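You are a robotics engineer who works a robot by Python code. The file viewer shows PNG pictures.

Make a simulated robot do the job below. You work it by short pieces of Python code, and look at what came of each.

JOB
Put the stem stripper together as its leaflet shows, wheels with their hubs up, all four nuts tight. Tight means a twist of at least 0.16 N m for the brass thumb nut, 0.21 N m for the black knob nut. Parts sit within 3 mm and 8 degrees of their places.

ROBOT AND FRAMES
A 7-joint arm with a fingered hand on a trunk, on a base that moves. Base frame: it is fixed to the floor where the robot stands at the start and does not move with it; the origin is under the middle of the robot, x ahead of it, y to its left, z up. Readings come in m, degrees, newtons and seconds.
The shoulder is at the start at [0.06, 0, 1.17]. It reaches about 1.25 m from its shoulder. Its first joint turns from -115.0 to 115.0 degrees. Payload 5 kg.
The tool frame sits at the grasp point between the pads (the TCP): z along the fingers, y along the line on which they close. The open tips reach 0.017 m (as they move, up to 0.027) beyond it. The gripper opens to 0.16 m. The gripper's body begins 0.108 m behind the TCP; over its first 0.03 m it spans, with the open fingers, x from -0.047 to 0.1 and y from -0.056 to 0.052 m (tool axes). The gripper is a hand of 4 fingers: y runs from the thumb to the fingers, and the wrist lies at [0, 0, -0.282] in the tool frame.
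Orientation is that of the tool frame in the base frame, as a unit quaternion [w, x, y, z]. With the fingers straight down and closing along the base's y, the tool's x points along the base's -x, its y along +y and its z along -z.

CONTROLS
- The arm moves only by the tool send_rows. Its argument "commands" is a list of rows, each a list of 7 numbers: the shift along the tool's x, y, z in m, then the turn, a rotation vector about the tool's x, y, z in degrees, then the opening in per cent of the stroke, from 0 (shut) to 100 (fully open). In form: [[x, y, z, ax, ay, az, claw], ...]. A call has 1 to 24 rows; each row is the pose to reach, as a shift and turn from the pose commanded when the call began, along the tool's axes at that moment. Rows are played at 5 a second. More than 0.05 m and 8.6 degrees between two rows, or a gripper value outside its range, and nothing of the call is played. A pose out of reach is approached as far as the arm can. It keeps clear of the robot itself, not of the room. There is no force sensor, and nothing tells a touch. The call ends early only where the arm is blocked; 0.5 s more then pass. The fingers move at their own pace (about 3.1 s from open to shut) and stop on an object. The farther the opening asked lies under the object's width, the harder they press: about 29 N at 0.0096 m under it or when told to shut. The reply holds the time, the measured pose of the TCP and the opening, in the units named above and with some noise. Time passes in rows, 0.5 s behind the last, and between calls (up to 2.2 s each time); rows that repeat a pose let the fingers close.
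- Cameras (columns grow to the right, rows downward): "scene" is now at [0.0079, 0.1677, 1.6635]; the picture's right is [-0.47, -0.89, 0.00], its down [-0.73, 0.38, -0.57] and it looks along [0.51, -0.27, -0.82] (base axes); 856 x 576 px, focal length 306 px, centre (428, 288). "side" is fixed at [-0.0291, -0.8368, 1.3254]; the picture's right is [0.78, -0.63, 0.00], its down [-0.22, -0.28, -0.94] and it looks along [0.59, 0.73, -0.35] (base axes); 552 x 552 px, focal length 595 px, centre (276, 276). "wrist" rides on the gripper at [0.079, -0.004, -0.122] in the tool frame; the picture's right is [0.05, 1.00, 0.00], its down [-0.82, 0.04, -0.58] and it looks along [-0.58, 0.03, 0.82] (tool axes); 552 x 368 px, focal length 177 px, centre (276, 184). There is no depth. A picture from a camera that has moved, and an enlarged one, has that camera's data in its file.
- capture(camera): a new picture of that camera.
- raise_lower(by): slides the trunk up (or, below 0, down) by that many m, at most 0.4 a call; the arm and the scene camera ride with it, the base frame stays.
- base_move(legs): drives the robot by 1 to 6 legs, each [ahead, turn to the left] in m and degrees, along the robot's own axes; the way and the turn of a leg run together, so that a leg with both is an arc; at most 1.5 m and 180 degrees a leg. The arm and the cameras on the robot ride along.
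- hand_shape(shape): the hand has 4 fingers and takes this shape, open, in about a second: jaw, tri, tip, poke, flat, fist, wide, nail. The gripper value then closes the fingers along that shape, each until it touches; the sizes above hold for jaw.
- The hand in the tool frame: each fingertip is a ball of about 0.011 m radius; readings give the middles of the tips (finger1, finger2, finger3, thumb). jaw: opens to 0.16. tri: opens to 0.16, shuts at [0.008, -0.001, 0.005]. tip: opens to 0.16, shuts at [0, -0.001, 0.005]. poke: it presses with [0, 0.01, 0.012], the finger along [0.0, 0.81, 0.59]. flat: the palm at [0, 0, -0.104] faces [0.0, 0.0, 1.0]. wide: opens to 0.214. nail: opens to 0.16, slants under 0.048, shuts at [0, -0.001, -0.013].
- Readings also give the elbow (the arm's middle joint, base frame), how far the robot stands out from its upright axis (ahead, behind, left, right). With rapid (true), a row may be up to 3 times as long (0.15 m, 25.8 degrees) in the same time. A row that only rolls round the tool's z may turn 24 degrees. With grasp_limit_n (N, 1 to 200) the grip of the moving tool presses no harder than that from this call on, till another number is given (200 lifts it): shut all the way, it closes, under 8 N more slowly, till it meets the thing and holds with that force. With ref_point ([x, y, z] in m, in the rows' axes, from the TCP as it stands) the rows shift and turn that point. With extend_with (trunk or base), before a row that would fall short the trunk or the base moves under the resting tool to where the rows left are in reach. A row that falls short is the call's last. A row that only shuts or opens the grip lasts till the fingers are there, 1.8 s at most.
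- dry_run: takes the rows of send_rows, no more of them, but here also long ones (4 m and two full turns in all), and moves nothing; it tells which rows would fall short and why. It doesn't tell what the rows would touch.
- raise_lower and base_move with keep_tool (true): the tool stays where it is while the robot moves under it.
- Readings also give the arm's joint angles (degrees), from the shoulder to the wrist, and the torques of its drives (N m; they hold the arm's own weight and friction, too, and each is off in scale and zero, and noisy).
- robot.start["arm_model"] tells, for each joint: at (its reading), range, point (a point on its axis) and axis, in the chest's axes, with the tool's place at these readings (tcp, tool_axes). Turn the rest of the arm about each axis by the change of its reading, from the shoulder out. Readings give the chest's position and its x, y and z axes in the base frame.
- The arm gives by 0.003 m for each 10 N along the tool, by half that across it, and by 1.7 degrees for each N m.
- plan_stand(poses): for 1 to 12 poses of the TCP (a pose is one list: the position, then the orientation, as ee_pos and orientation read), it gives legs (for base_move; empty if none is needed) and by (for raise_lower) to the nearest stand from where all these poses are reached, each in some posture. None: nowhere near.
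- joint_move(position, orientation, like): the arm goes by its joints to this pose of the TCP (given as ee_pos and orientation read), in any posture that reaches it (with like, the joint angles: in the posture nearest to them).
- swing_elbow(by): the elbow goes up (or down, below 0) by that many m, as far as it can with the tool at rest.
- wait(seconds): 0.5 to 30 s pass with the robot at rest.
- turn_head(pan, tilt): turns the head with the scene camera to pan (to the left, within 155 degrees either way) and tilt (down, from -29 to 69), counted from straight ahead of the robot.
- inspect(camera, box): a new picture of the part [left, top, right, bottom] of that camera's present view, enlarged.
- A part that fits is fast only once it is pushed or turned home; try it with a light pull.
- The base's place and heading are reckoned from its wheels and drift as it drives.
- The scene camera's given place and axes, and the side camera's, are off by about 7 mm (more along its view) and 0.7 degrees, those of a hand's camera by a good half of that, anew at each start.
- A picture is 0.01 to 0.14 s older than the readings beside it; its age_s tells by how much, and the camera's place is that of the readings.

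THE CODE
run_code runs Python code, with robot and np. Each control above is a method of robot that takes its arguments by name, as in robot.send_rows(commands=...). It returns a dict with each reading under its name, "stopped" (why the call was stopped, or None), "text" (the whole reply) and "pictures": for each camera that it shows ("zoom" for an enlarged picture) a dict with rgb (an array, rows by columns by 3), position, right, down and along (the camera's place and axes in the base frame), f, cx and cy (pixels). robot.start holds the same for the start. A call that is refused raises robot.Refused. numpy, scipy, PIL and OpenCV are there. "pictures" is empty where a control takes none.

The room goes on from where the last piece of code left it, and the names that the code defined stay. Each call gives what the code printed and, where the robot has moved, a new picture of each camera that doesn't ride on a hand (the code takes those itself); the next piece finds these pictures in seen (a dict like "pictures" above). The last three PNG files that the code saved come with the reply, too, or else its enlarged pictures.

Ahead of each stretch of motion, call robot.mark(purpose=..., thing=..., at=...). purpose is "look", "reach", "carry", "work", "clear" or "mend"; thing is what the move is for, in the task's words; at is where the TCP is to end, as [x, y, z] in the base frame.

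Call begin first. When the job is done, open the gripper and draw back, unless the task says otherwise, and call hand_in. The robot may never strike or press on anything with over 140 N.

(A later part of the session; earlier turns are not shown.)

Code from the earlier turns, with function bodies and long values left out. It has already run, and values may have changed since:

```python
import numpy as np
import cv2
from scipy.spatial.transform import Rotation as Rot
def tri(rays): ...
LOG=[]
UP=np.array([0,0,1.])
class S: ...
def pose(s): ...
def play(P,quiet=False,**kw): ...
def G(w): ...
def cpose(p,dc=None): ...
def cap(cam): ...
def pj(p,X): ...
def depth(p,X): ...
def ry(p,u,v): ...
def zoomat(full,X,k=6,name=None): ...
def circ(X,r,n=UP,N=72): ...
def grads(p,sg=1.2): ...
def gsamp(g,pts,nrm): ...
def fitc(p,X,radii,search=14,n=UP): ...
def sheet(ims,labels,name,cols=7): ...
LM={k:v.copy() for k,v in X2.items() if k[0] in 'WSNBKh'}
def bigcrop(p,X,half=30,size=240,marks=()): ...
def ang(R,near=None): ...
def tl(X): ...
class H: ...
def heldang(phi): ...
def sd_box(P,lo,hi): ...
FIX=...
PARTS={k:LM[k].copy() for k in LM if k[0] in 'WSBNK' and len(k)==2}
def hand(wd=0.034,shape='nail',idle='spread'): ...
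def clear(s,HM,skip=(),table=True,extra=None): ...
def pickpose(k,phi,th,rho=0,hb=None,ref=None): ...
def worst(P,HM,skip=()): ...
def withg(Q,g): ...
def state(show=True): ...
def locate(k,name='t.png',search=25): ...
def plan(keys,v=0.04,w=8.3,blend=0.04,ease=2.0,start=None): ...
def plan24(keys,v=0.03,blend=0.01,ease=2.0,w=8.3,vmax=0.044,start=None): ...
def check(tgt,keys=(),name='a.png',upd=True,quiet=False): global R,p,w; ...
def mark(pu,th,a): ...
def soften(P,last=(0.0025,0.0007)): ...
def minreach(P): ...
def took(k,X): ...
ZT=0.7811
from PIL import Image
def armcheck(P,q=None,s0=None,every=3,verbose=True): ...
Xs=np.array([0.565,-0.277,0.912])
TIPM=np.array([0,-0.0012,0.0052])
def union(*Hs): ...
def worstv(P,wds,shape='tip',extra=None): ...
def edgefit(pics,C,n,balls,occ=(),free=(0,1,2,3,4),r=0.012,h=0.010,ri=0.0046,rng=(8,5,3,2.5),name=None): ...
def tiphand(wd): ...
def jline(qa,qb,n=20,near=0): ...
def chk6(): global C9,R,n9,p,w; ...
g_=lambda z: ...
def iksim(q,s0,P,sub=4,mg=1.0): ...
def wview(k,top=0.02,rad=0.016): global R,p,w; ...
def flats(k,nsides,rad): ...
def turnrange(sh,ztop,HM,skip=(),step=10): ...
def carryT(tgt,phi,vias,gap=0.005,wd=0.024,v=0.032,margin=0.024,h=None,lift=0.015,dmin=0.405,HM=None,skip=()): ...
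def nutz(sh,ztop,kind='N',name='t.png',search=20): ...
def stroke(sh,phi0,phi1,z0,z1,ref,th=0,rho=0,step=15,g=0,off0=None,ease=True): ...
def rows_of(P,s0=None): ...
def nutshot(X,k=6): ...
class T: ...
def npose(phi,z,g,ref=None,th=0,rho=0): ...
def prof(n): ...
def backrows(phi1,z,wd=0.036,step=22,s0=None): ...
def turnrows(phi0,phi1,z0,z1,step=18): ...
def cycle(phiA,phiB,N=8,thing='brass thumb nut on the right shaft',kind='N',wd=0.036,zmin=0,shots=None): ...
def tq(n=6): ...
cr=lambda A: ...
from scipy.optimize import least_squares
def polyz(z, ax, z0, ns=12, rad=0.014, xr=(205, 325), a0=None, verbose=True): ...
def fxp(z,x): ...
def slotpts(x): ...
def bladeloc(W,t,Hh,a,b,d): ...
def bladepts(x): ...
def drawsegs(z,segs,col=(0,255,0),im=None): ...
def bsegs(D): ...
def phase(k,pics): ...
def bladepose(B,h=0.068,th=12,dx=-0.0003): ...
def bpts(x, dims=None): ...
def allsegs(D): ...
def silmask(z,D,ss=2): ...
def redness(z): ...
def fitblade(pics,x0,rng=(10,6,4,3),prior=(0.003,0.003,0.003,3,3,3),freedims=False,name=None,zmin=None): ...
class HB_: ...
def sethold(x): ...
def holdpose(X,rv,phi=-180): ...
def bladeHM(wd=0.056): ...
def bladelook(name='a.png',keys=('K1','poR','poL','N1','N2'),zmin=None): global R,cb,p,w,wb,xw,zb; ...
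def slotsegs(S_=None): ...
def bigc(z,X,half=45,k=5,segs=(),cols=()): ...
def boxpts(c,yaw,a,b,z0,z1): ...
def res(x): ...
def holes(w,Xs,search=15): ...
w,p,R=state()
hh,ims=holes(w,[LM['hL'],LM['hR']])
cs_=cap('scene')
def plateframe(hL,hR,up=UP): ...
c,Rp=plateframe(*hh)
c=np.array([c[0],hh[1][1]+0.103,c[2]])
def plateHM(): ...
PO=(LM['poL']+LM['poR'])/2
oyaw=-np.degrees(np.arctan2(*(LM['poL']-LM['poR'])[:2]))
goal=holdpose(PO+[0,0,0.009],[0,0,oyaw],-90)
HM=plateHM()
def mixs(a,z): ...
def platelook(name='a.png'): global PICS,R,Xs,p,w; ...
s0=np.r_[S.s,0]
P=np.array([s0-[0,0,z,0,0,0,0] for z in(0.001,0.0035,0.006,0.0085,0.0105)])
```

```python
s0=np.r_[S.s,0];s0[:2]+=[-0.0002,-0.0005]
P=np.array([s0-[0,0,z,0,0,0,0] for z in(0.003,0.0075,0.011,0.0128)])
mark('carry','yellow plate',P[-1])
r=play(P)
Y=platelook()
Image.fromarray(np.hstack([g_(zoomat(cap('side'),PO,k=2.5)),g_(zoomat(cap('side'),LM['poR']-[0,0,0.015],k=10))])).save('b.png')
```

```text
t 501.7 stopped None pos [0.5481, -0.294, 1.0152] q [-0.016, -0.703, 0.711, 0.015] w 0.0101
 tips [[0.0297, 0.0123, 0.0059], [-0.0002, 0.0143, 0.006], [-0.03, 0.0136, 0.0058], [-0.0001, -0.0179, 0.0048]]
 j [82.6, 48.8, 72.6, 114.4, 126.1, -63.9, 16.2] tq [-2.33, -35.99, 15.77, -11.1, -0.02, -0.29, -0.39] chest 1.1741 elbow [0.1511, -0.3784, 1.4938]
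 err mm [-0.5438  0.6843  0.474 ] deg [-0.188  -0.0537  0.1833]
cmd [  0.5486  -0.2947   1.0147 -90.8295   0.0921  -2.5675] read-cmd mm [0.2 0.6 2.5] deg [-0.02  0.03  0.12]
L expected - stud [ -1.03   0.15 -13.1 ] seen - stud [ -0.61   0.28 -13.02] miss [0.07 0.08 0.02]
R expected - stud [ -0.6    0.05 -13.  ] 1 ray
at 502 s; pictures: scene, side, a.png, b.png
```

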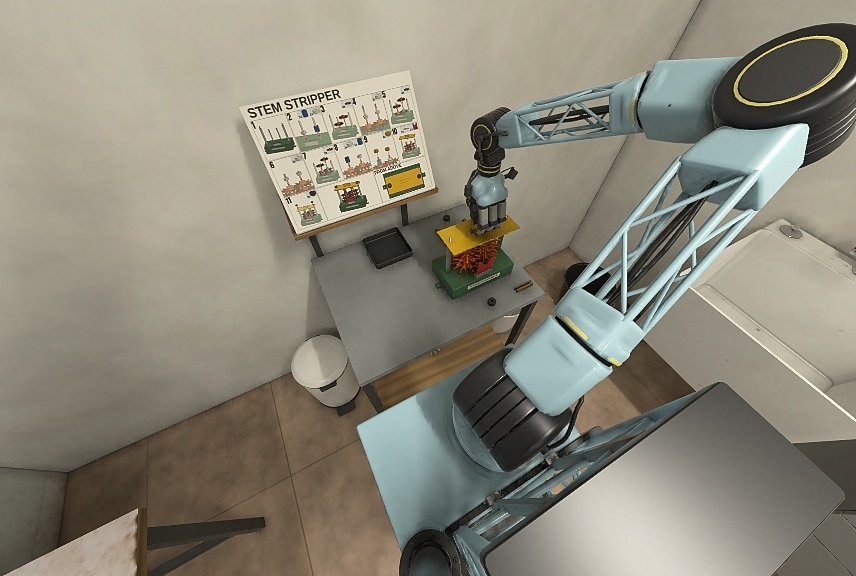

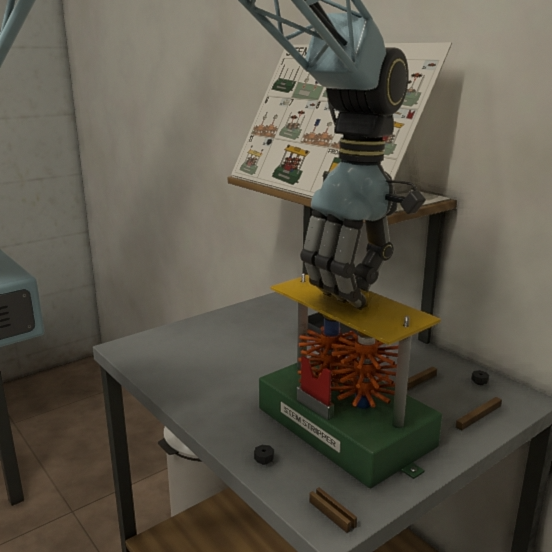

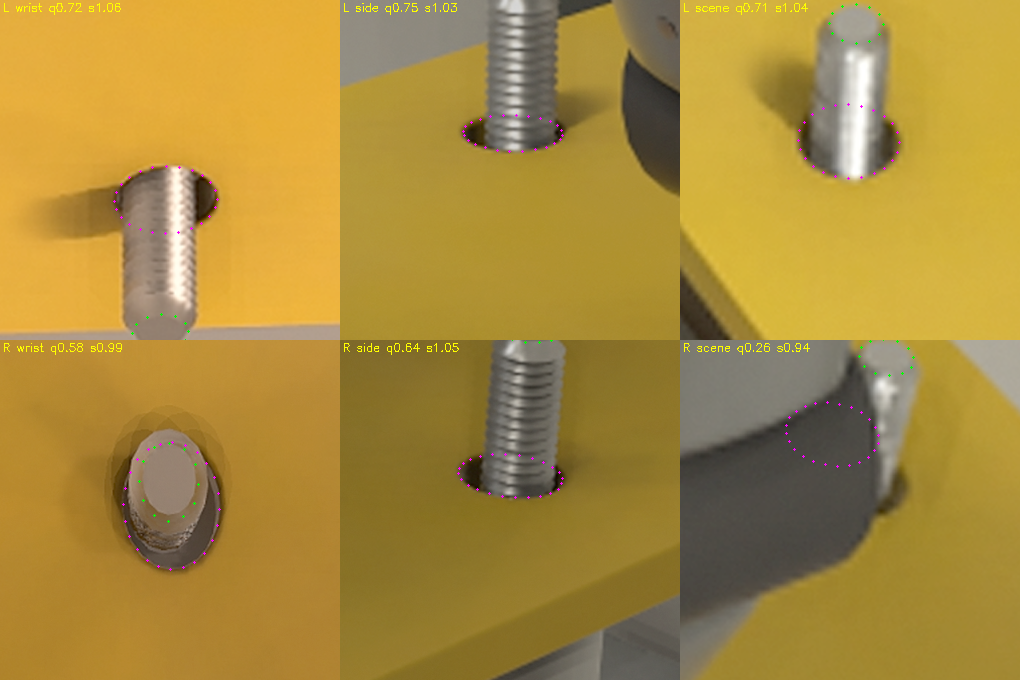

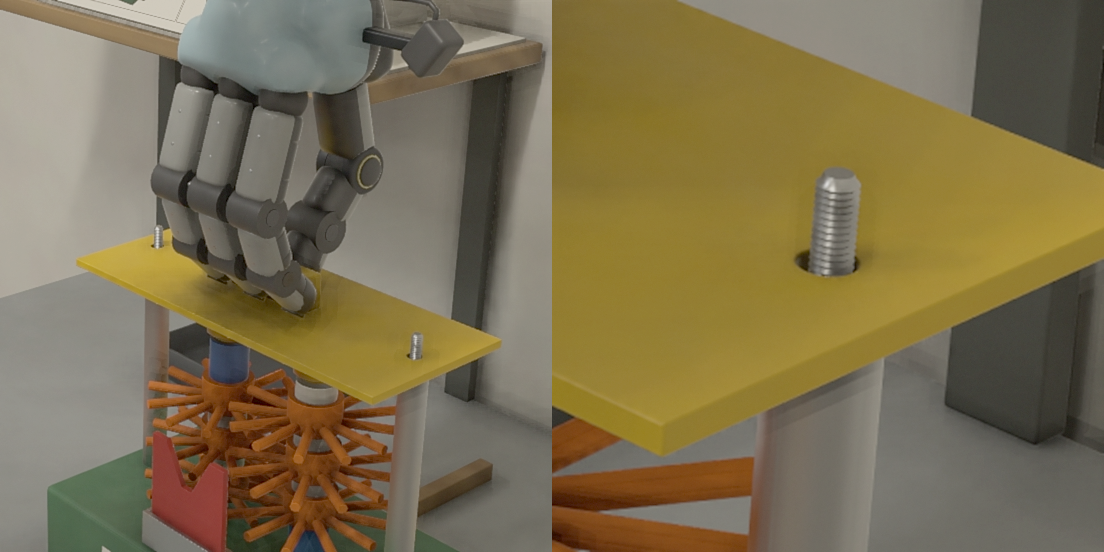

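```python
S.ep=np.zeros(3);S.eR=np.eye(3);ZP=0.9953
FIX['plate2']=lambda P:sd_box(P,[0.498,-0.4135,ZP-0.005],[0.603,-0.173,ZP])
FIX['handle']=lambda P:sd_box(P,[0.5435,-0.3235,ZP],[0.5575,-0.263,ZP+0.021])
print(flats('K1',8,0.015),flats('K2',8,0.015))
for k,ph in(('K1',(-187,-142,-97,-52)),('K2',(-208.5,-163.5,-118.5,-73.5))):
    for phi in ph:
        for th in(0,5):
            s=pickpose(k,phi,th,-2.5,0.0148,TIPM);print(k,phi,th,[(round(float(c[0])*1000),c[1],str(c[2])) for c in clear(s,tiphand(0.040),skip=(k,))[:3]])
T.ref=np.array([0,-0.0015,0.003])
for po,rg in(('poR',range(-160,121,10)),('poL',range(-290,-9,10))):
    T.ax=LM[po][:2].copy();print(po,[(phi,)+(lambda c:(round(float(c[0])*1000),c[1][:4],str(c[2])))(clear(npose(phi,ZP+0.018,0,rho=-2)[:6],tiphand(0.03),skip=(po,'plate2'))[0]) for phi in rg])
```

```text
38.5 15.5
K1 -187 0 [(11, 'table', 'f1'), (14, 'base', 'f3'), (24, 'blade2', 'palm')]
K1 -187 5 [(9, 'table', 'f1'), (18, 'base', 'f3'), (37, 'blade2', 'palm')]
K1 -142 0 [(11, 'table', 'f1'), (13, 'base', 'thumb'), (14, 'blade2', 'palm')]
K1 -142 5 [(14, 'table', 'f1'), (16, 'base', 'thumb'), (22, 'slot', 'thumb')]
K1 -97 0 [(-2, 'base', 'thumb'), (-1, 'slot', 'thumb'), (2, 'blade2', 'thumb')]
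K1 -97 5 [(-2, 'base', 'thumb'), (-1, 'slot', 'thumb'), (2, 'blade2', 'thumb')]
K1 -52 0 [(3, 'base', 'thumb'), (11, 'blade2', 'palm'), (12, 'table', 'f1')]
K1 -52 5 [(0, 'base', 'thumb'), (4, 'blade2', 'palm'), (10, 'slot', 'thumb')]
K2 -208.5 0 [(-25, 'wall', 'f3'), (11, 'table', 'f1'), (20, 'spR', 'f1')]
K2 -208.5 5 [(-23, 'wall', 'f3'), (9, 'table', 'f1'), (20, 'spR', 'f1')]
K2 -163.5 0 [(-5, 'plate', 'f1'), (8, 'wall', 'palm'), (11, 'table', 'f1')]
K2 -163.5 5 [(-7, 'plate', 'f1'), (9, 'table', 'f1'), (20, 'wall', 'palm')]
K2 -118.5 0 [(-6, 'plate', 'f1'), (-4, 'wall', 'thumb'), (11, 'table', 'f1')]
K2 -118.5 5 [(-8, 'plate', 'f1'), (-2, 'wall', 'thumb'), (9, 'table', 'f1')]
K2 -73.5 0 [(-8, 'wall', 'thumb'), (-6, 'plate', 'f1'), (11, 'table', 'f1')]
K2 -73.5 5 [(-9, 'wall', 'thumb'), (-8, 'plate', 'f1'), (9, 'table', 'f1')]
poR [(-160, -13, 'hand', 'f1'), (-150, 4, 'hand', 'f1'), (-140, 19, 'hand', 'f1'), (-130, 34, 'hand', 'f1'), (-120, 46, 'hand', 'f1'), (-110, 52, 'N2', 'f2'), (-100, 55, 'N2', 'f2'), (-90, 57, 'N2', 'thumb'), (-80, 54, 'N2', 'thumb'), (-70, 50, 'N2', 'thumb'), (-60, 44, 'hand', 'thumb'), (-50, 37, 'hand', 'thumb'), (-40, 31, 'hand', 'thumb'), (-30, 26, 'hand', 'thumb'), (-20, 25, 'hand', 'thumb'), (-10, 25, 'hand', 'thumb'), (0, 25, 'hand', 'thumb'), (10, 25, 'hand', 'thumb'), (20, 25, 'hand', 'thumb'), (30, 27, 'hand', 'thumb'), (40, 31, 'hand', 'thumb'), (50, 38, 'hand', 'thumb'), (60, 44, 'hand', 'thumb'), (70, 50, 'N2', 'thumb'), (80, 54, 'N2', 'thumb'), (90, 58, 'N2', 'thumb'), (100, 55, 'N2', 'f2'), (110, 51, 'N2', 'f2'), (120, 45, 'hand', 'f1')]
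poL [(-290, 17, 'shel', 'f1'), (-280, 17, 'shel', 'f1'), (-270, 19, 'shel', 'f1'), (-260, 17, 'shel', 'f3'), (-250, 17, 'shel', 'f3'), (-240, 19, 'shel', 'f3'), (-230, 23, 'shel', 'f3'), (-220, 30, 'hand', 'thumb'), (-210, 26, 'hand', 'thumb'), (-200, 25, 'hand', 'thumb'), (-190, 25, 'hand', 'thumb'), (-180, 25, 'hand', 'thumb'), (-170, 25, 'hand', 'thumb'), (-160, 25, 'hand', 'thumb'), (-150, 27, 'hand', 'thumb'), (-140, 31, 'hand', 'thumb'), (-130, 38, 'hand', 'thumb'), (-120, 45, 'hand', 'thumb'), (-110, 50, 'N1', 'thumb'), (-100, 54, 'N1', 'thumb'), (-90, 57, 'N1', 'thumb'), (-80, 55, 'N1', 'f2'), (-70, 51, 'N1', 'f2'), (-60, 45, 'hand', 'f1'), (-50, 32, 'hand', 'f1'), (-40, 18, 'hand', 'f1'), (-30, 2, 'hand', 'f1'), (-20, -13, 'hand', 'f1'), (-10, -5, 'hand', 'f1')]
at 502 s; pictures: 1546_zoom.png, 1548_zoom.png
```

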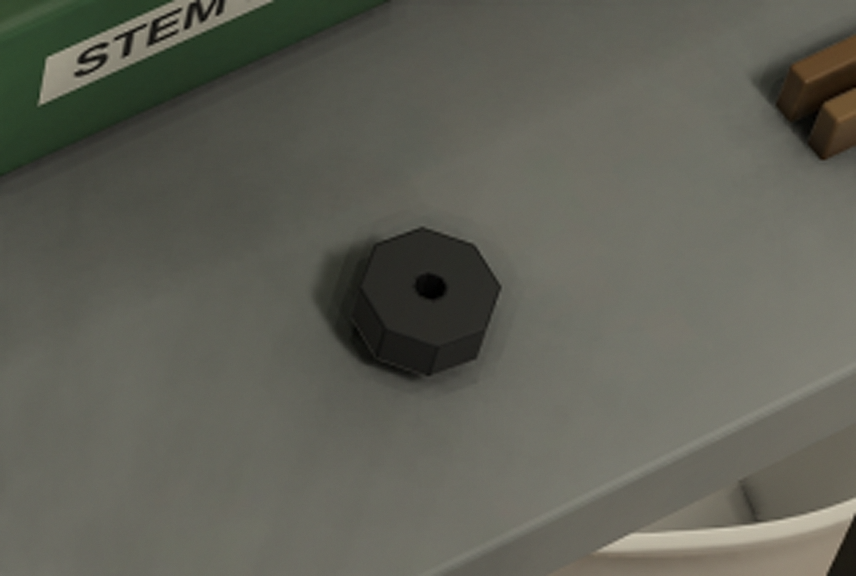

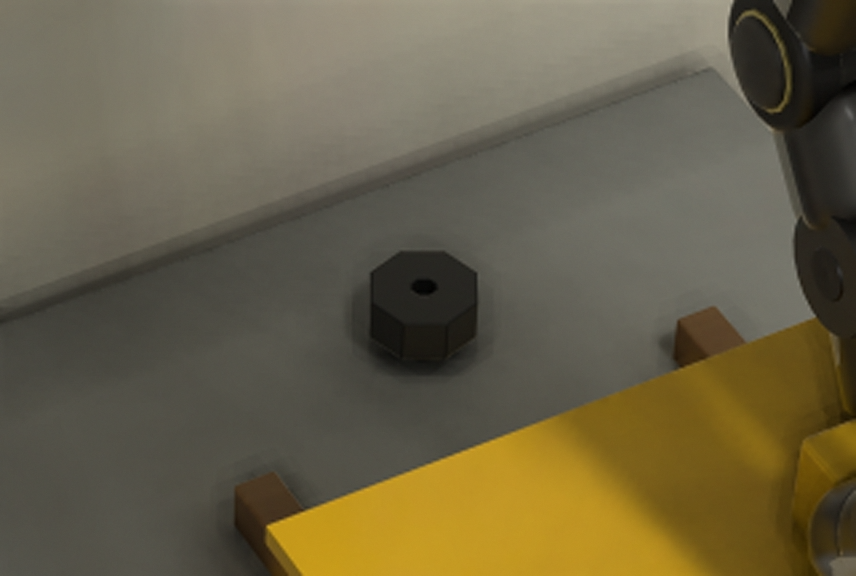

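```python
s0=S.s.copy();gA=G(0.034);mid=np.array([0.495,-0.29,1.066,-103,0.5,-2.5])
PA=plan([np.r_[s0+[0,0,0.035,0,0,0],gA],np.r_[mid,gA]],v=0.028,blend=0.02,start=np.r_[s0,gA]);PA=np.vstack([np.r_[s0,gA],PA])
worst(PA,hand(0.034,'jaw'));qa=armcheck(PA)
print('shape change',[(round(float(c[0])*1000),c[1],str(c[2])) for c in clear(mid,union(hand(0.16,'tip'),hand(0.16,'jaw'),hand(0.11,'jaw'),hand(0.07,'jaw')))[:3]])
goalK=pickpose('K1',-141.5,2,-2.5,0.0148,TIPM);pre=goalK+[-0.002,0,0.028,0,0,0]
PB=plan24(withg(np.array([[0.42,-0.285,1.055,-115,1,-2.5],[0.385,-0.28,0.98,-132,2,-2.5],[0.39,-0.279,0.89,-141.5,2,-2.5],pre]),G(0.040)),v=0.024,blend=0.04,start=np.r_[mid,G(0.04)])
wds=np.maximum(0.16-0.0095*np.arange(len(PB)),0.04);worstv(PB,wds,'tip');armcheck(PB,qa[-1],mid);print(PA.round(3),PB.round(3));print(minreach(PB) if 1 else '')
```

```text
rows 7 worst [('plate2', 2, 'thumb', 0.0), ('handle', 8, 'thumb', 0.0), ('N2', 30, 'f1', 0.0), ('N1', 30, 'f3', 0.0)]
 arm: [('leaf', 216, 0), ('shelf', 237, 0), ('handle', 249, 0), ('plate2', 270, 0)] end q [ 92.  42.  79. 119. 134. -64.  23.] elbow [ 0.09 -0.34  1.55] limit margin [ 20.  60.  68.  28.  30.  49. 149.] min|j6| 64 max step 3
shape change [(30, 'handle', 'thumb'), (50, 'plate2', 'thumb'), (75, 'N2', 'thumb')]
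rows 15 [('K1', 16.3, 'thumb', 14), ('plate2', 20.2, 'thumb', 4.5), ('handle', 23.9, 'thumb', 1.5), ('slot', 24.2, 'thumb', 14), ('blade2', 24.8, 'thumb', 13.5), ('base', 27.3, 'thumb', 13.5)]
 arm: [('plate2', 135, 14), ('handle', 153, 14), ('poR', 181, 14), ('shR', 186, 14)] end q [ 80.  47.  45. 134. 110. -31.  74.] elbow [ 0.15 -0.37  1.5 ] limit margin [ 9. 54. 67. 11. 28. 52. 98.] min|j6| 31 max step 5
[[   0.549   -0.295    1.015  -90.83     0.092   -2.567   21.25 ]
 [   0.549   -0.295    1.02   -90.83     0.092   -2.567   21.25 ]
 [   0.548   -0.295    1.036  -90.896    0.094   -2.567   21.25 ]
 [   0.536   -0.294    1.053  -93.7      0.188   -2.552   21.25 ]
 [   0.516   -0.292    1.06   -98.331    0.344   -2.526   21.25 ]
 [   0.5     -0.29     1.064 -101.835    0.461   -2.506   21.25 ]
 [   0.495   -0.29     1.066 -103.       0.5     -2.5     21.25 ]] [[   0.489   -0.29     1.065 -103.927    0.539   -2.5     25.   ]
 [   0.472   -0.288    1.063 -106.694    0.654   -2.5     25.   ]
 [   0.449   -0.287    1.059 -110.436    0.812   -2.5     25.   ]
 [   0.428   -0.285    1.049 -114.851    1.022   -2.5     25.   ]
 [   0.411   -0.284    1.033 -119.739    1.284   -2.5     25.   ]
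 [   0.4     -0.282    1.013 -124.57     1.562   -2.5     25.   ]
 [   0.393   -0.281    0.991 -128.971    1.792   -2.5     25.   ]
 [   0.388   -0.28     0.968 -132.711    1.939   -2.5     25.   ]
 [   0.387   -0.28     0.945 -135.704    1.998   -2.5     25.   ]
 [   0.388   -0.279    0.922 -138.138    2.      -2.5     25.   ]
 [   0.39    -0.279    0.898 -140.067    2.      -2.5     25.   ]
 [   0.393   -0.279    0.875 -141.244    2.      -2.5     25.   ]
 [   0.396   -0.279    0.852 -141.5      2.      -2.5     25.   ]
 [   0.399   -0.279    0.835 -141.5      2.      -2.5     25.   ]
 [   0.4     -0.279    0.829 -141.5      2.      -2.5     25.   ]]
0.443
at 502 s; pictures: none, as the robot has not moved
```

```python
qq=armcheck(np.vstack([PA,PB]));print(qq[:,0].round(0))
print(robot.dry_run(commands=rows_of(np.vstack([PA,PB])))['text'])
```

```text
arm: [('plate2', 135, 21), ('handle', 153, 21), ('poR', 181, 21), ('shR', 186, 21)] end q [ 80.  47.  45. 134. 110. -31.  74.] elbow [ 0.15 -0.37  1.5 ] limit margin [ 9. 54. 67. 11. 28. 49. 98.] min|j6| 31 max step 5
[ 83.  83.  84.  86.  89.  91.  92.  93.  96.  99. 102. 103. 103. 101.  99.  96.  93.  89.  86.  83.  81.  80.]
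every row is in reach
fingertips at the last pose, as now bent (base frame): [[0.368, -0.287, 0.822], [0.391, -0.268, 0.823], [0.415, -0.249, 0.824], [0.411, -0.293, 0.824]]
at 502 s; pictures: scene, side
```

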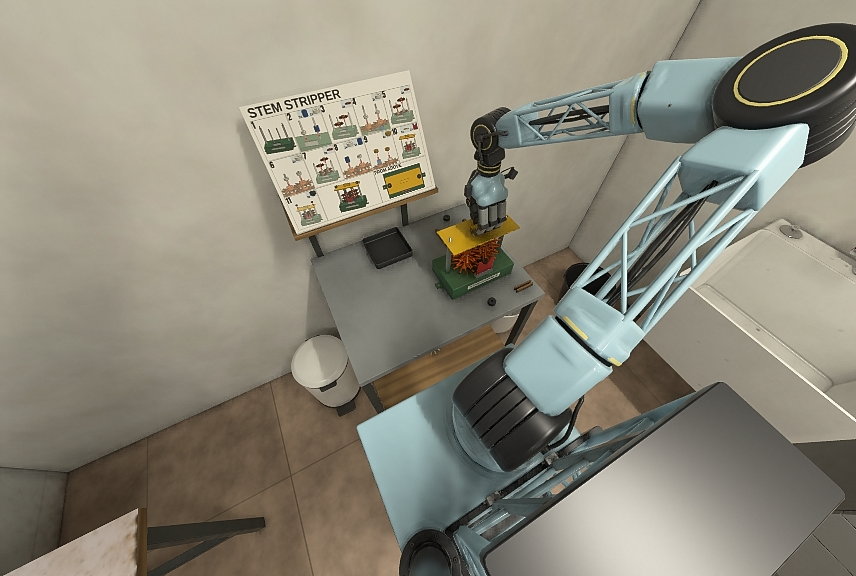

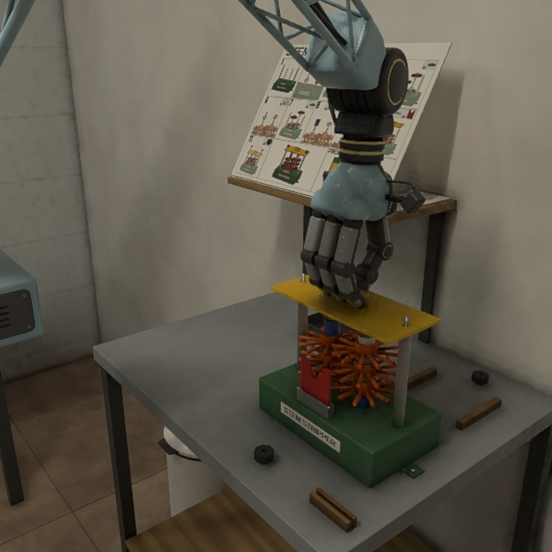

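```python
mark('clear','yellow plate',mid);r=play(PA,quiet=True)
mark('reach','first black knob nut',goalK);r=robot.hand_shape(shape='tip');S.g=100;LOG.append(r);print(r['stopped'],r['fingertips'])
r=play(PB,grasp_limit_n=10)
w,p,R=state();X=locate('K1',name='a.png')
Image.fromarray(g_(zoomat(w,PARTS['K1'],k=3))).save('b.png')
```

```text
None [[0.0297, 0.1149, -0.0073], [0.0004, 0.0889, 0.0066], [-0.0302, 0.1157, -0.0083], [0.0004, -0.0889, 0.0066]]
t 509.1 stopped None pos [0.4002, -0.28, 0.8284] q [0.01, -0.332, 0.943, 0.028] w 0.0402
 tips [[0.0296, 0.1249, -0.0147], [0.0001, 0.0303, 0.0061], [-0.0298, 0.1231, -0.0129], [-0.0007, -0.0335, 0.0046]]
 j [80.7, 47.3, 45.3, 134.0, 109.8, -31.2, 73.7] tq [-2.06, -36.24, 11.28, -5.37, 0.15, -0.08, -0.36] chest 1.1745 elbow [0.1566, -0.3766, 1.4918]
 err mm [ 0.6528 -1.3356 -0.7442] deg [ 0.2057 -0.022   0.2468]
cmd [   0.3995   -0.2787    0.8291 -141.5       2.       -2.5   ] read-cmd mm [ 0.2  0.6 -0.1] deg [0.32 0.03 0.17]
K1 [ 0.4017 -0.2786  0.7993] moved mm [-0.6  0.7  0. ] q 0.94 scale [1.0509]
at 509 s; pictures: scene, side, a.png, b.png
```

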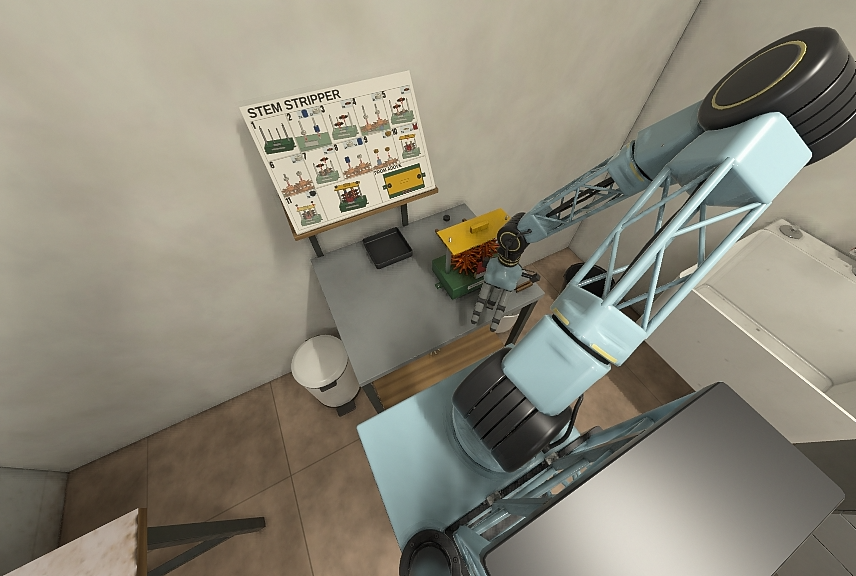

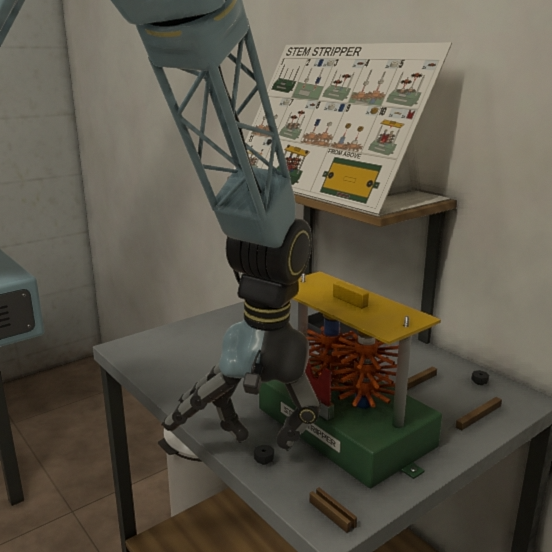

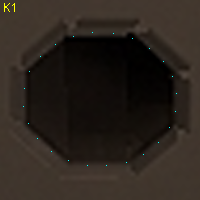

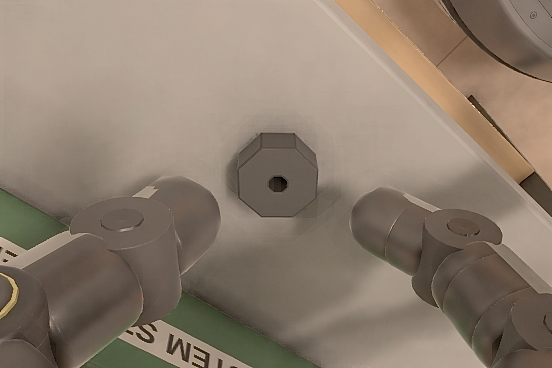

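```python
PARTS['K1']=np.array([0.4019,-0.2788,0.7993])
goal=pickpose('K1',-141.6,2,-2.5,0.0142,TIPM);goal[:3]-=0.5*S.ep*[1,1,0]
P=np.array([np.r_[goal+[-0.07*z,0,z,0,0,0],G(0.040)] for z in(0.02,0.009,0.003,0.0)]+[np.r_[goal,0]]*3)
mark('reach','first black knob nut',goal)
r=play(P,grasp_limit_n=10)
w,p,R=state();Image.fromarray(np.vstack([g_(zoomat(w,PARTS['K1'],k=5)),g_(zoomat(cap('side'),PARTS['K1'],k=9))])).save('b.png')
X=locate('K1',name='a.png');print(tl(X))
```

```text
t 512.2 stopped None pos [0.4028, -0.2777, 0.7993] q [0.01, -0.327, 0.945, 0.027] w 0.0235
 tips [[0.0296, 0.1049, -0.0008], [-0.0001, 0.0205, 0.0061], [-0.0298, 0.1053, -0.0003], [-0.0002, -0.0253, 0.0036]]
 j [77.3, 49.5, 41.2, 133.4, 104.5, -28.8, 78.9] tq [-1.8, -35.88, 10.48, -4.39, 0.33, -0.38, -0.39] chest 1.1745 elbow [0.1773, -0.3838, 1.4744]
 err mm [ 1.7043  0.6037 -1.2442] deg [ 0.0968 -0.0427 -0.2703]
cmd [   0.4011   -0.2783    0.8005 -141.6       2.       -2.5   ] read-cmd mm [1.2 0.6 0.7] deg [ 0.06 -0.1  -0.27]
K1 [ 0.4007 -0.2792  0.7993] moved mm [-1.2 -0.4  0. ] q 0.90 scale [1.055]
[ 0.0015 -0.0004  0.0015]
at 512 s; pictures: scene, side, b.png, a.png
```

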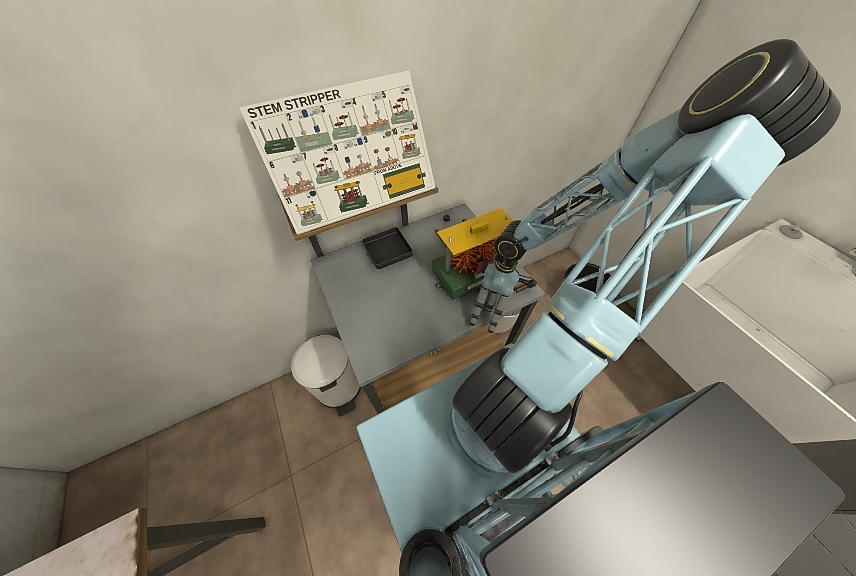

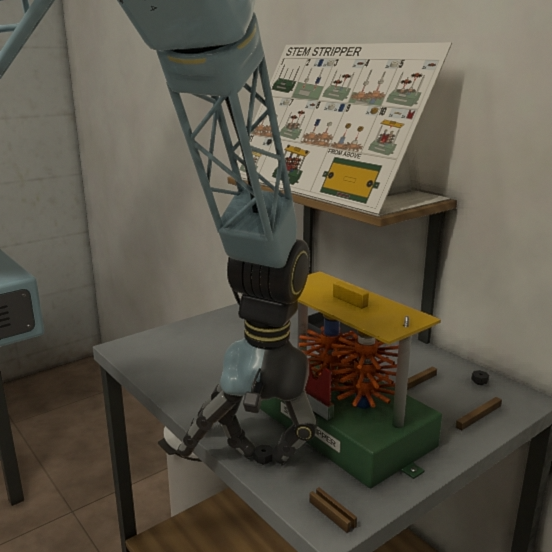

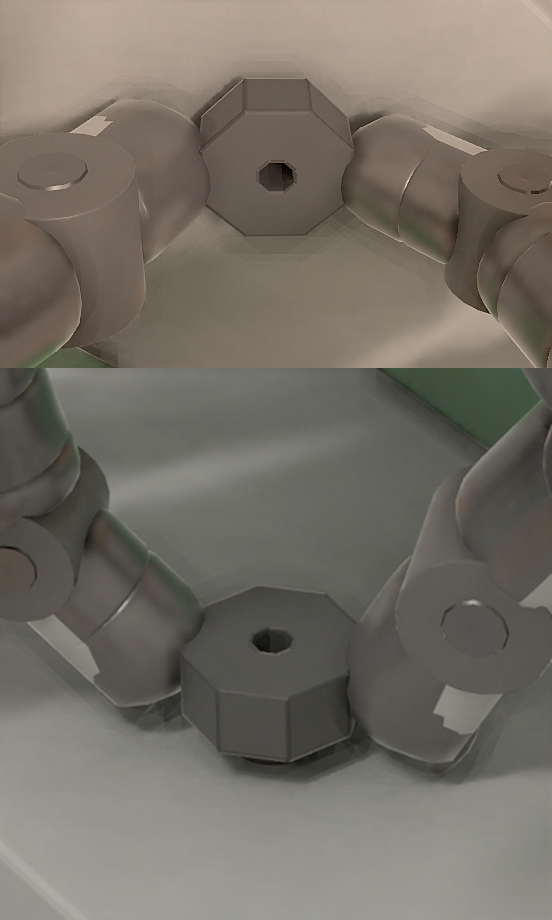

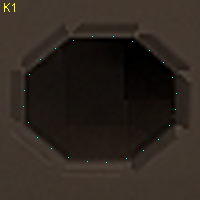

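```python
took('K1',X);print(H.p,H.n,heldang(-20))
for phi in(-25,):
    goal,P=carryT(LM['poR'],phi,[[0.40,-0.29,0.88,-125,2,-2.5],[0.425,-0.34,1.0,-85,2,-2.5],[0.50,-0.385,1.065,-45,2,-2.5]],gap=0.005,v=0.03)
    print(P.round(3))
    T.ax=LM['poR'][:2].copy();T.ref=np.array([0,-0.0015,0.003])
    Q1=turnrows(phi,-142,1.018,1.018);B=backrows(94,1.018,s0=Q1[-1]);Q2=turnrows(94,-142,1.018,1.018)
    qq=armcheck(np.vstack([P,Q1]+[B,Q2]*6));n0=len(P)+len(Q1);print(qq[:len(P),0].round(0),qq[n0-1].round(0),qq[n0+len(B)-1].round(0),qq[-len(Q2)-1].round(0))
print(robot.dry_run(commands=rows_of(P))['text'])
```

```text
[ 0.0015 -0.0004  0.0015] [-0.0368  0.0433 -0.9984] [ 2.1118 -2.4828]
rows 16 worst [('table', 10, 'part', 0.0), ('base', 18, 'thumb', 0.0), ('blade2', 19, 'palm', 0.0), ('slot', 22, 'thumb', 0.3), ('plate2', 23, 'thumb', 11.3)]
 arm: [('plate2', 115, 0), ('handle', 137, 0), ('poR', 166, 0), ('shR', 168, 0)] end q [ 88.  58.  79. 105. 118. -76. -55.] elbow [ 0.12 -0.43  1.43] limit margin [10. 62. 67. 13. 39. 39. 94.] min|j6| 29 max step 12
[[   0.401   -0.278    0.807 -141.6      2.      -2.5      0.   ]
 [   0.399   -0.282    0.826 -138.409    2.137   -2.139    0.   ]
 [   0.395   -0.292    0.851 -130.557    2.448   -1.29     0.   ]
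 [   0.393   -0.301    0.876 -122.622    2.681   -0.551    0.   ]
 [   0.393   -0.309    0.899 -114.677    2.816    0.026    0.   ]
 [   0.396   -0.317    0.922 -106.729    2.886    0.474    0.   ]
 [   0.4     -0.325    0.943  -98.78     2.915    0.782    0.   ]
 [   0.407   -0.333    0.963  -90.836    2.9      0.894    0.   ]
 [   0.416   -0.34     0.982  -82.9      2.853    0.839    0.   ]
 [   0.427   -0.348    1.     -74.971    2.785    0.667    0.   ]
 [   0.44    -0.355    1.016  -67.049    2.702    0.402    0.   ]
 [   0.456   -0.363    1.029  -59.136    2.606    0.031    0.   ]
 [   0.475   -0.37     1.038  -51.234    2.499   -0.455    0.   ]
 [   0.496   -0.378    1.044  -43.34     2.384   -1.026    0.   ]
 [   0.518   -0.386    1.048  -35.45     2.266   -1.638    0.   ]
 [   0.541   -0.393    1.052  -27.637    2.15    -2.268    0.   ]
 [   0.548   -0.396    1.039  -25.       2.112   -2.483    0.   ]
 [   0.548   -0.396    1.035  -25.       2.112   -2.483    0.   ]
 [   0.548   -0.396    1.034  -25.       2.112   -2.483    0.   ]
 [   0.548   -0.396    1.033  -25.       2.112   -2.483    0.   ]]
 arm: [('plate2', 115, 0), ('handle', 137, 0), ('poR', 166, 0), ('shR', 168, 0)] end q [ 84.  46.  65. 107. 131. -60.  53.] elbow [ 0.13 -0.37  1.51] limit margin [10. 61. 55. 13. 29. 27.  4.] min|j6| 29 max step 21
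[ 78.  80.  85.  90.  94.  97. 100. 102. 102. 102. 101. 100.  98.  95.  92.  89.  88.  88.  88.  88.] [ 82.  43.  60. 107. 135. -57.  50.] [  91.   73.   91.  107.  106.  -86. -168.] [  91.   75.   92.  107.  105.  -88. -168.]
every row is in reach
fingertips at the last pose, as now bent (base frame): [[0.531, -0.504, 1.036], [0.539, -0.416, 1.027], [0.477, -0.479, 1.038], [0.559, -0.374, 1.027]]
at 512 s; pictures: scene, side
```

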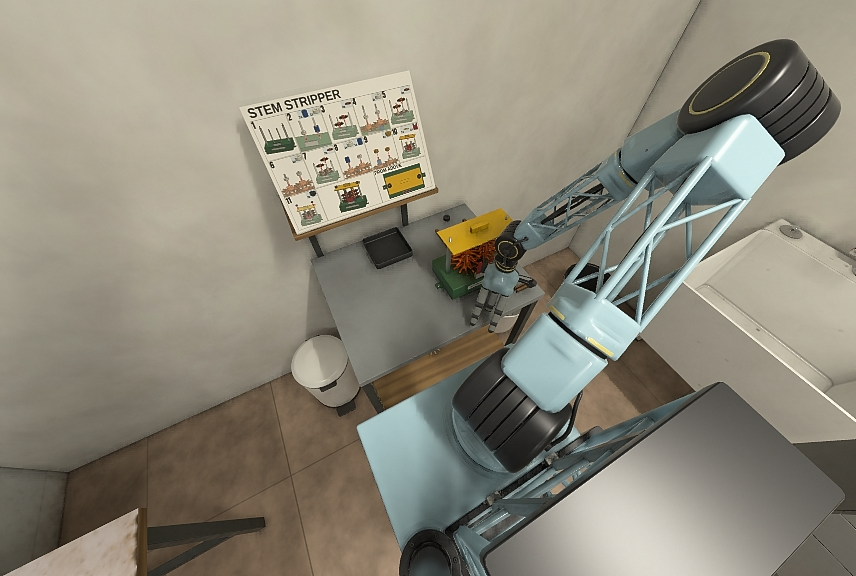

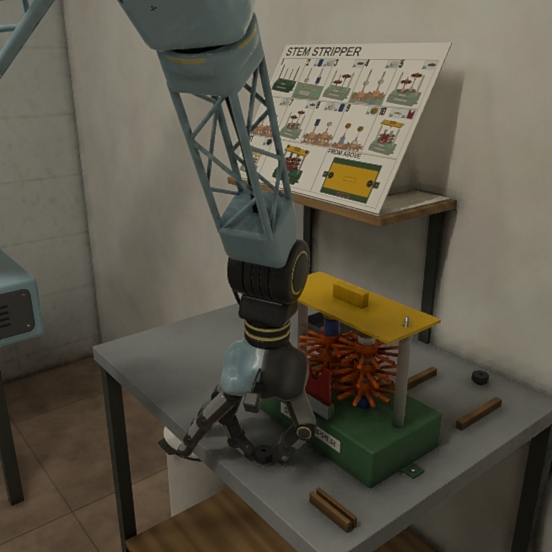

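```python
goal,P=carryT(LM['poR'],0,[[0.40,-0.29,0.88,-120,2,-2.5],[0.425,-0.34,1.0,-72,2,-2.5],[0.50,-0.385,1.065,-25,2,-2.5]],gap=0.005,v=0.03)
qq=armcheck(P);print(qq[:,0].max(),len(P))
mark('carry','first black knob nut',goal)
r=play(P)
d,n=check(LM['poR'],['K2','poL'])
Image.fromarray(g_(w)).resize((1104,736)).save('b.png')
```

```text
rows 19 worst [('table', 10, 'part', 0.0), ('base', 18, 'thumb', 0.0), ('blade2', 19, 'palm', 0.0), ('slot', 22, 'thumb', 0.3), ('plate2', 23, 'thumb', 8.3)]
 arm: [('plate2', 115, 0), ('handle', 137, 0), ('poR', 166, 0), ('shR', 168, 0)] end q [ 89.  60.  81. 106. 115. -77. -78.] elbow [ 0.11 -0.44  1.42] limit margin [10. 63. 64. 12. 41. 37. 94.] min|j6| 29 max step 11
 arm: [('plate2', 115, 0), ('handle', 137, 0), ('poR', 166, 0), ('shR', 168, 0)] end q [ 89.  60.  81. 106. 115. -77. -78.] elbow [ 0.11 -0.44  1.42] limit margin [10. 63. 64. 12. 41. 37. 94.] min|j6| 29 max step 11
102.30794397543481 23
t 517.1 stopped None pos [0.5482, -0.3972, 1.0318] q [0.024, 1.0, 0.001, -0.017] w 0.0235
 tips [[0.0305, 0.0951, 0.004], [-0.0001, 0.0205, 0.0061], [-0.0303, 0.0943, 0.0039], [-0.0002, -0.0253, 0.0036]]
 j [89.0, 60.2, 81.1, 106.8, 114.7, -76.7, -78.0] tq [-1.39, -40.5, 19.41, -9.42, -0.18, -0.19, -0.36] chest 1.1775 elbow [0.111, -0.4336, 1.4214]
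 err mm [-0.2954 -0.5975 -1.0347] deg [-0.2654 -0.1625  0.0772]
cmd [ 0.5485 -0.3966  1.0328  0.      2.1118 -2.4828] read-cmd mm [-0.2  0.6  0.2] deg [-0.27 -0.21  0.08]
pose fix mm [-0.47  0.1   0.38] deg [0.01 0.01 0.01] res [-0.   0.2] ['poL']
top [ 0.5491 -0.3958  1.0317] miss [0.07 0.07] in tool [ 0.0013 -0.0005  0.0016] tilt [-1.6  4. ] sc [-0.0009 -0.0517] inl 0.91
bottom - target mm [-2.11 -0.07  5.49]
at 517 s; pictures: scene, side, a.png, b.png
```

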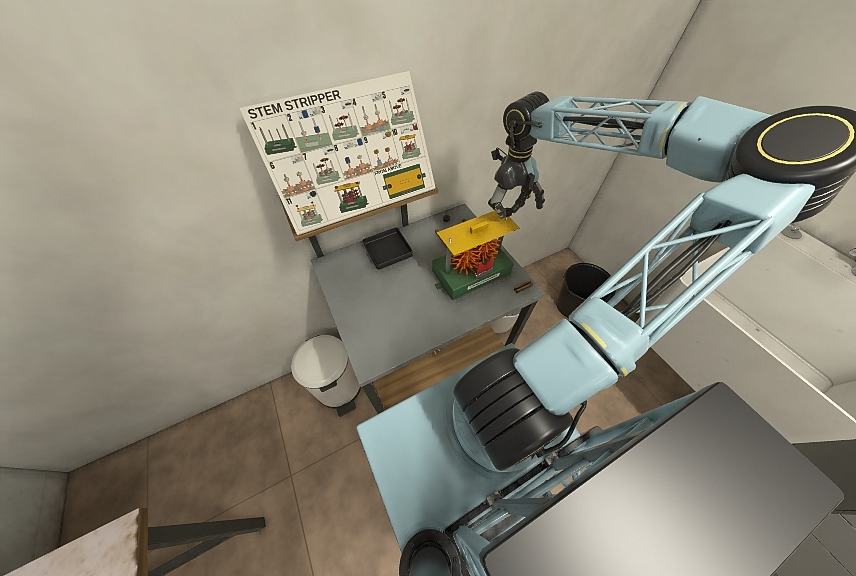

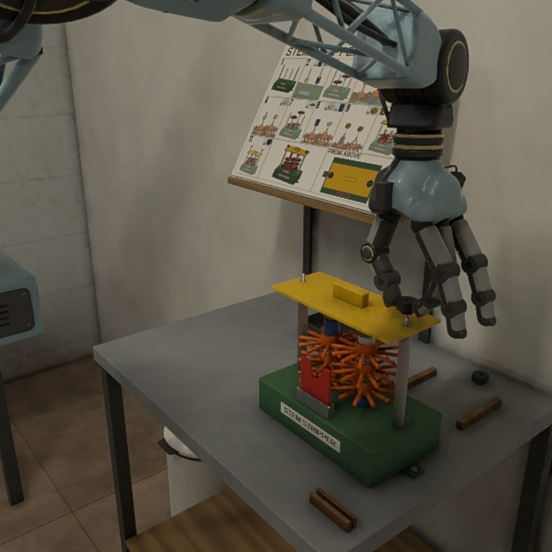

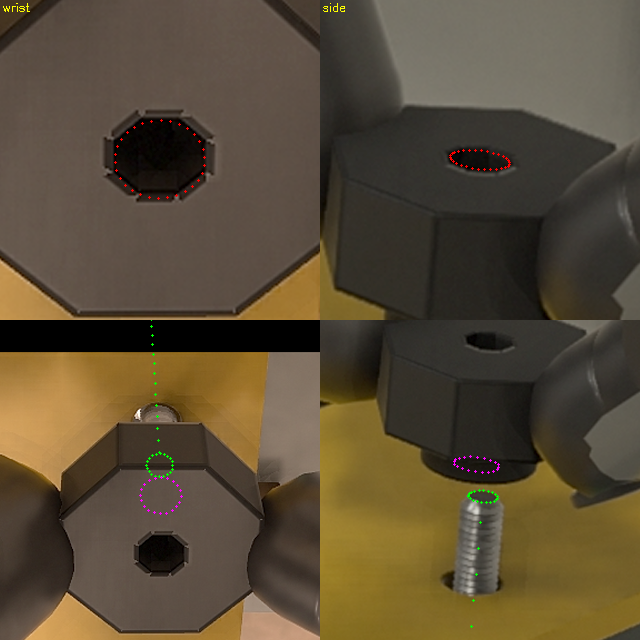

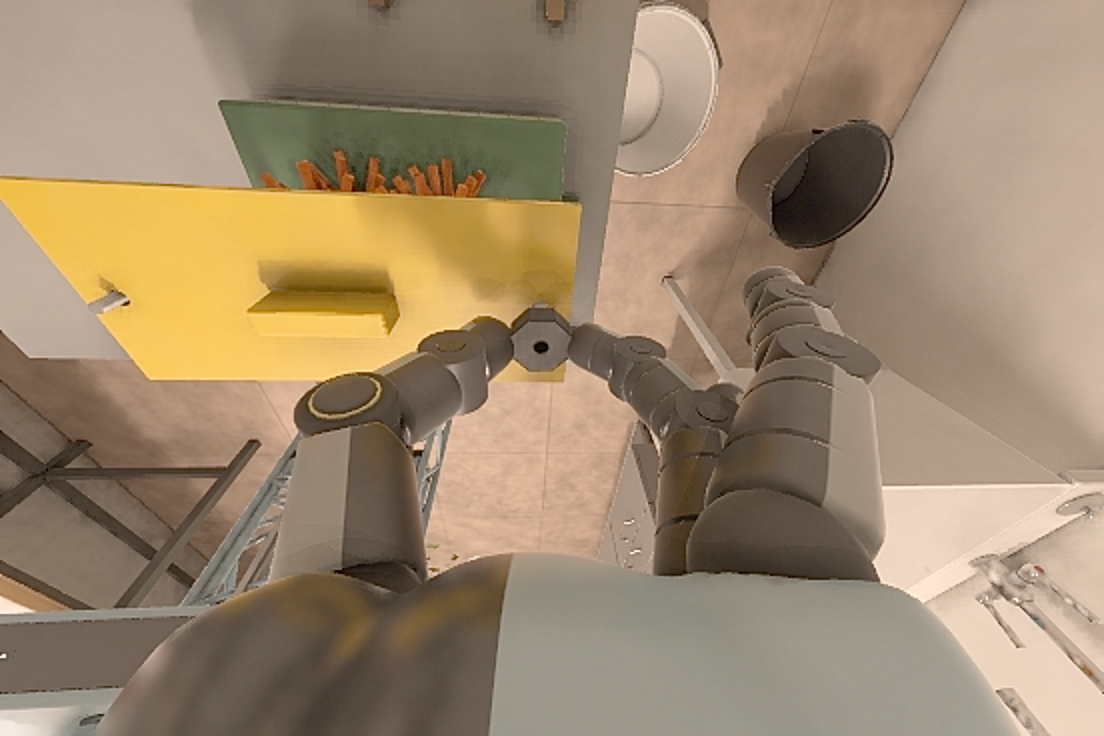

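```python
def fitknob(pics,X,n,a0,balls,name='a.png',rng=(8,5,3,2.5),Rk=0.0149,hk=0.012,freeR=True):
    gs=[grads(z,1.0) for z in pics];ts=np.linspace(0.2,0.8,7)
    def geo(x):
        Rm=Rot.from_rotvec([x[3],x[4],0]).as_matrix()@Rot.from_euler('z',x[5]).as_matrix();t=np.radians(22.5+45*np.arange(8));U=np.c_[np.cos(t),np.sin(t),0*t]@Rm.T;nn=Rm[:,2]
        A=x[:3]+U*x[6];B=A-nn*x[7];r1=lambda V:np.roll(V,-1,0);F=(U+r1(U));F/=np.linalg.norm(F,axis=1,keepdims=True)
        S_=np.stack([np.vstack([A,B,A]),np.vstack([r1(A),r1(B),B])],1);return S_[:,0,None]+(S_[:,1]-S_[:,0])[:,None]*ts[None,:,None],F,nn
    x=np.r_[X,-n[1],n[0],np.radians(a0),Rk,hk];x0=x.copy()
    for rg in rng:
        P0,F,nn=geo(x);M=[]
        for z,g in zip(pics,gs):
            o,_=cpose(z);d=o-P0;d/=np.linalg.norm(d,axis=-1,keepdims=True);fv=(F*d[8:16,3]).sum(1)>0.12
            V=np.r_[np.ones(8,bool),fv,fv|np.roll(fv,1)][:,None]&np.ones(7,bool)
            for c,rb in balls:
                tt=((c-P0)*d).sum(-1);V&=~((np.linalg.norm(c-P0-d*tt[...,None],axis=-1)<rb)&(tt>-0.004))
            e=pj(z,P0);dd=e[:,-1]-e[:,0];n2=np.stack([dd[:,1],-dd[:,0]],-1);n2=np.repeat((n2/np.linalg.norm(n2,axis=1,keepdims=True))[:,None],7,1)
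            o_=np.arange(-rg,rg+.01,0.25);Gv=gsamp(g,e[V][:,None]+n2[V][:,None]*o_[None,:,None],n2[V][:,None]);k=Gv.argmax(1)
            M.append((V,e[V]+n2[V]*o_[k][:,None],n2[V],np.minimum(Gv.max(1)/1.5,1)*((k>0)&(k<len(o_)-1))))
        def f(y):
            P,_,_=geo(y);return np.concatenate([((pj(z,P)[V]-q)*n2).sum(1)*wt for z,(V,q,n2,wt) in zip(pics,M)]+[(y-x0)/np.array([.003,.003,.003,.1,.1,.3,.0002 if freeR else 1e-5,.0002 if freeR else 1e-5])])
        s=least_squares(f,x,loss='cauchy',f_scale=1.2,x_scale=[1e-3]*3+[0.02]*3+[1e-3]*2);x=s.x
    P,_,nn=geo(x)
    if name:
        ims=[]
        for z,(V,_,_,_) in zip(pics,M):
            im=(255*(z['rgb']/255.)**0.5).astype('uint8')
            for q in pj(z,P)[V]: cv2.circle(im,(int(q[0]),int(q[1])),1,(255,0,0),-1)
            ims.append(im)
        Hh=max(i.shape[0] for i in ims);Image.fromarray(np.hstack([np.pad(i,((0,Hh-i.shape[0]),(0,0),(0,0))) for i in ims])).save(name)
    print('knob top',x[:3].round(4),'tilt',np.degrees(x[3:5]).round(2),'flat normal %.1f'%(np.degrees(x[5])%45),'R,h',(x[6:]*1000).round(2),'inl %.2f'%(np.abs(s.fun)<1.5).mean());return x[:3],nn,np.degrees(x[5])
def fingerballs(p,R):
    t=np.array(S.r['fingertips']);out=[]
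    for i,sg,r0 in((1,1,0.012),(3,-1,0.0135)):
        for u in np.linspace(0,1,5): out.append((p+R@(t[i]+u*np.array([0,sg*0.02,-0.026])),r0+0.004*u))
    return out
def knoblook(po,X=None,a0=None,name='a.png',n=UP):
    global w,p,R
    w,p,R=state(False);X=p+R@H.p if X is None else X
    pics=[zoomat(w,X,k=6),zoomat(cap('side'),X-[0,0,0.006],k=11)]
    Y,nn,a=fitknob(pics,X,n,S.s[3] if a0 is None else a0,fingerballs(p,R),name)
    print('top - stud mm',((Y-LM[po])*1000).round(2),'bottom',((Y-nn*0.018-LM[po])*1000).round(2),'in tool',tl(Y));return Y,nn,a
Y,nn,a=knoblook('poR')
Y,nn,a=knoblook('poR',name=None)
```

```text
knob top [ 0.5498 -0.3954  1.0314] tilt [-2.01 -0.83] flat normal 43.6 R,h [15.03 11.87] inl 0.82
top - stud mm [-0.22  0.84 23.17] bottom [0.04 0.21 5.19] in tool [ 0.0014 -0.0009  0.0014]
knob top [ 0.5498 -0.3954  1.0314] tilt [-1.57 -0.63] flat normal 43.5 R,h [15.01 11.98] inl 0.88
top - stud mm [-0.22  0.83 23.18] bottom [-0.02  0.34  5.18] in tool [ 0.0014 -0.0009  0.0014]
at 517 s; pictures: a.png
```

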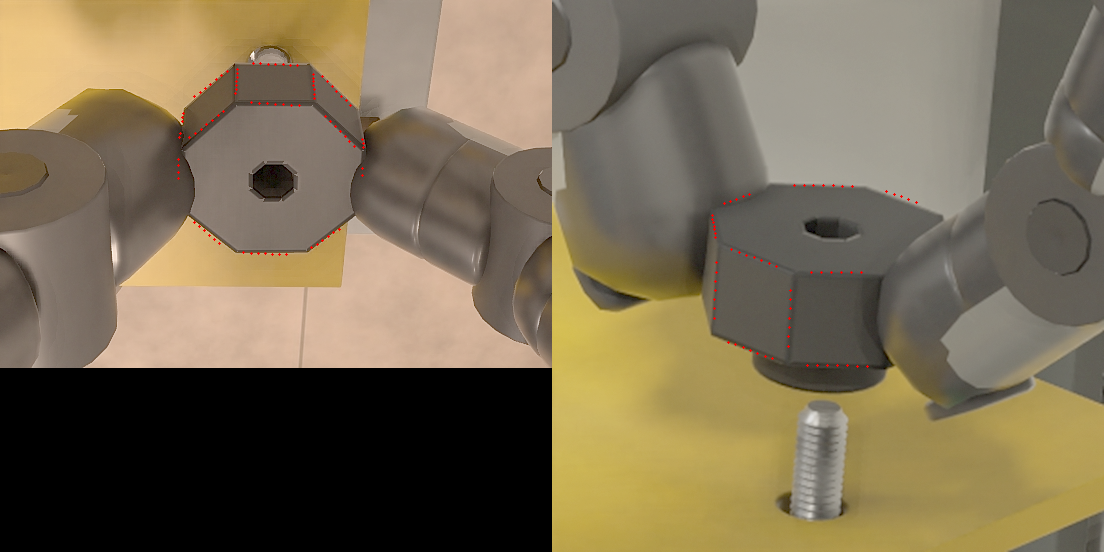

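```python
H.p=tl(Y);nn2=nn*0.8+UP*0.2;H.n=R.T@(nn2/np.linalg.norm(nn2))
Xb=Y-nn*0.018;dR=Rot.from_rotvec(np.cross(R@H.n,UP)).as_matrix();pc,Rc=pose(S.s);piv=pc+(Xb-p)
s0=np.r_[piv+dR@(pc-piv)-[0,0.0003,0],ang(dR@Rc,0),0];print(s0,S.s)
P=np.array([s0-[0,0,z,0,0,0,0] for z in(0.001,0.004,0.0065,0.009,0.0112,0.0125)])
mark('carry','first black knob nut',P[-1])
r=play(P)
Y,nn,a=knoblook('poR')
```

```text
[ 0.5487 -0.3973  1.0328  0.0519  2.6126 -1.2232  0.    ] [ 0.5485 -0.3966  1.0328  0.      2.1118 -2.4828]
t 518.6 stopped None pos [0.5489, -0.3986, 1.02] q [0.012, 1.0, 0.001, -0.022] w 0.0235
 tips [[0.0305, 0.0951, 0.004], [-0.0001, 0.0205, 0.0061], [-0.0303, 0.0943, 0.0039], [-0.0002, -0.0253, 0.0036]]
 j [88.7, 61.4, 80.3, 106.1, 115.0, -76.7, -78.6] tq [-1.7, -40.94, 19.43, -9.28, -0.07, -0.2, -0.45] chest 1.1775 elbow [0.1147, -0.4394, 1.4094]
 err mm [ 0.234  -1.2694 -0.3346] deg [-0.1497 -0.0912  0.0392]
knob top [ 0.5493 -0.3971  1.0199] tilt [-0.43 -0.06] flat normal 44.0 R,h [14.96 11.63] inl 0.82
top - stud mm [-0.71 -0.86 11.63] bottom [-0.69 -0.99 -6.37] in tool [ 0.0016 -0.0008  0.0013]
at 519 s; pictures: scene, side, a.png
```

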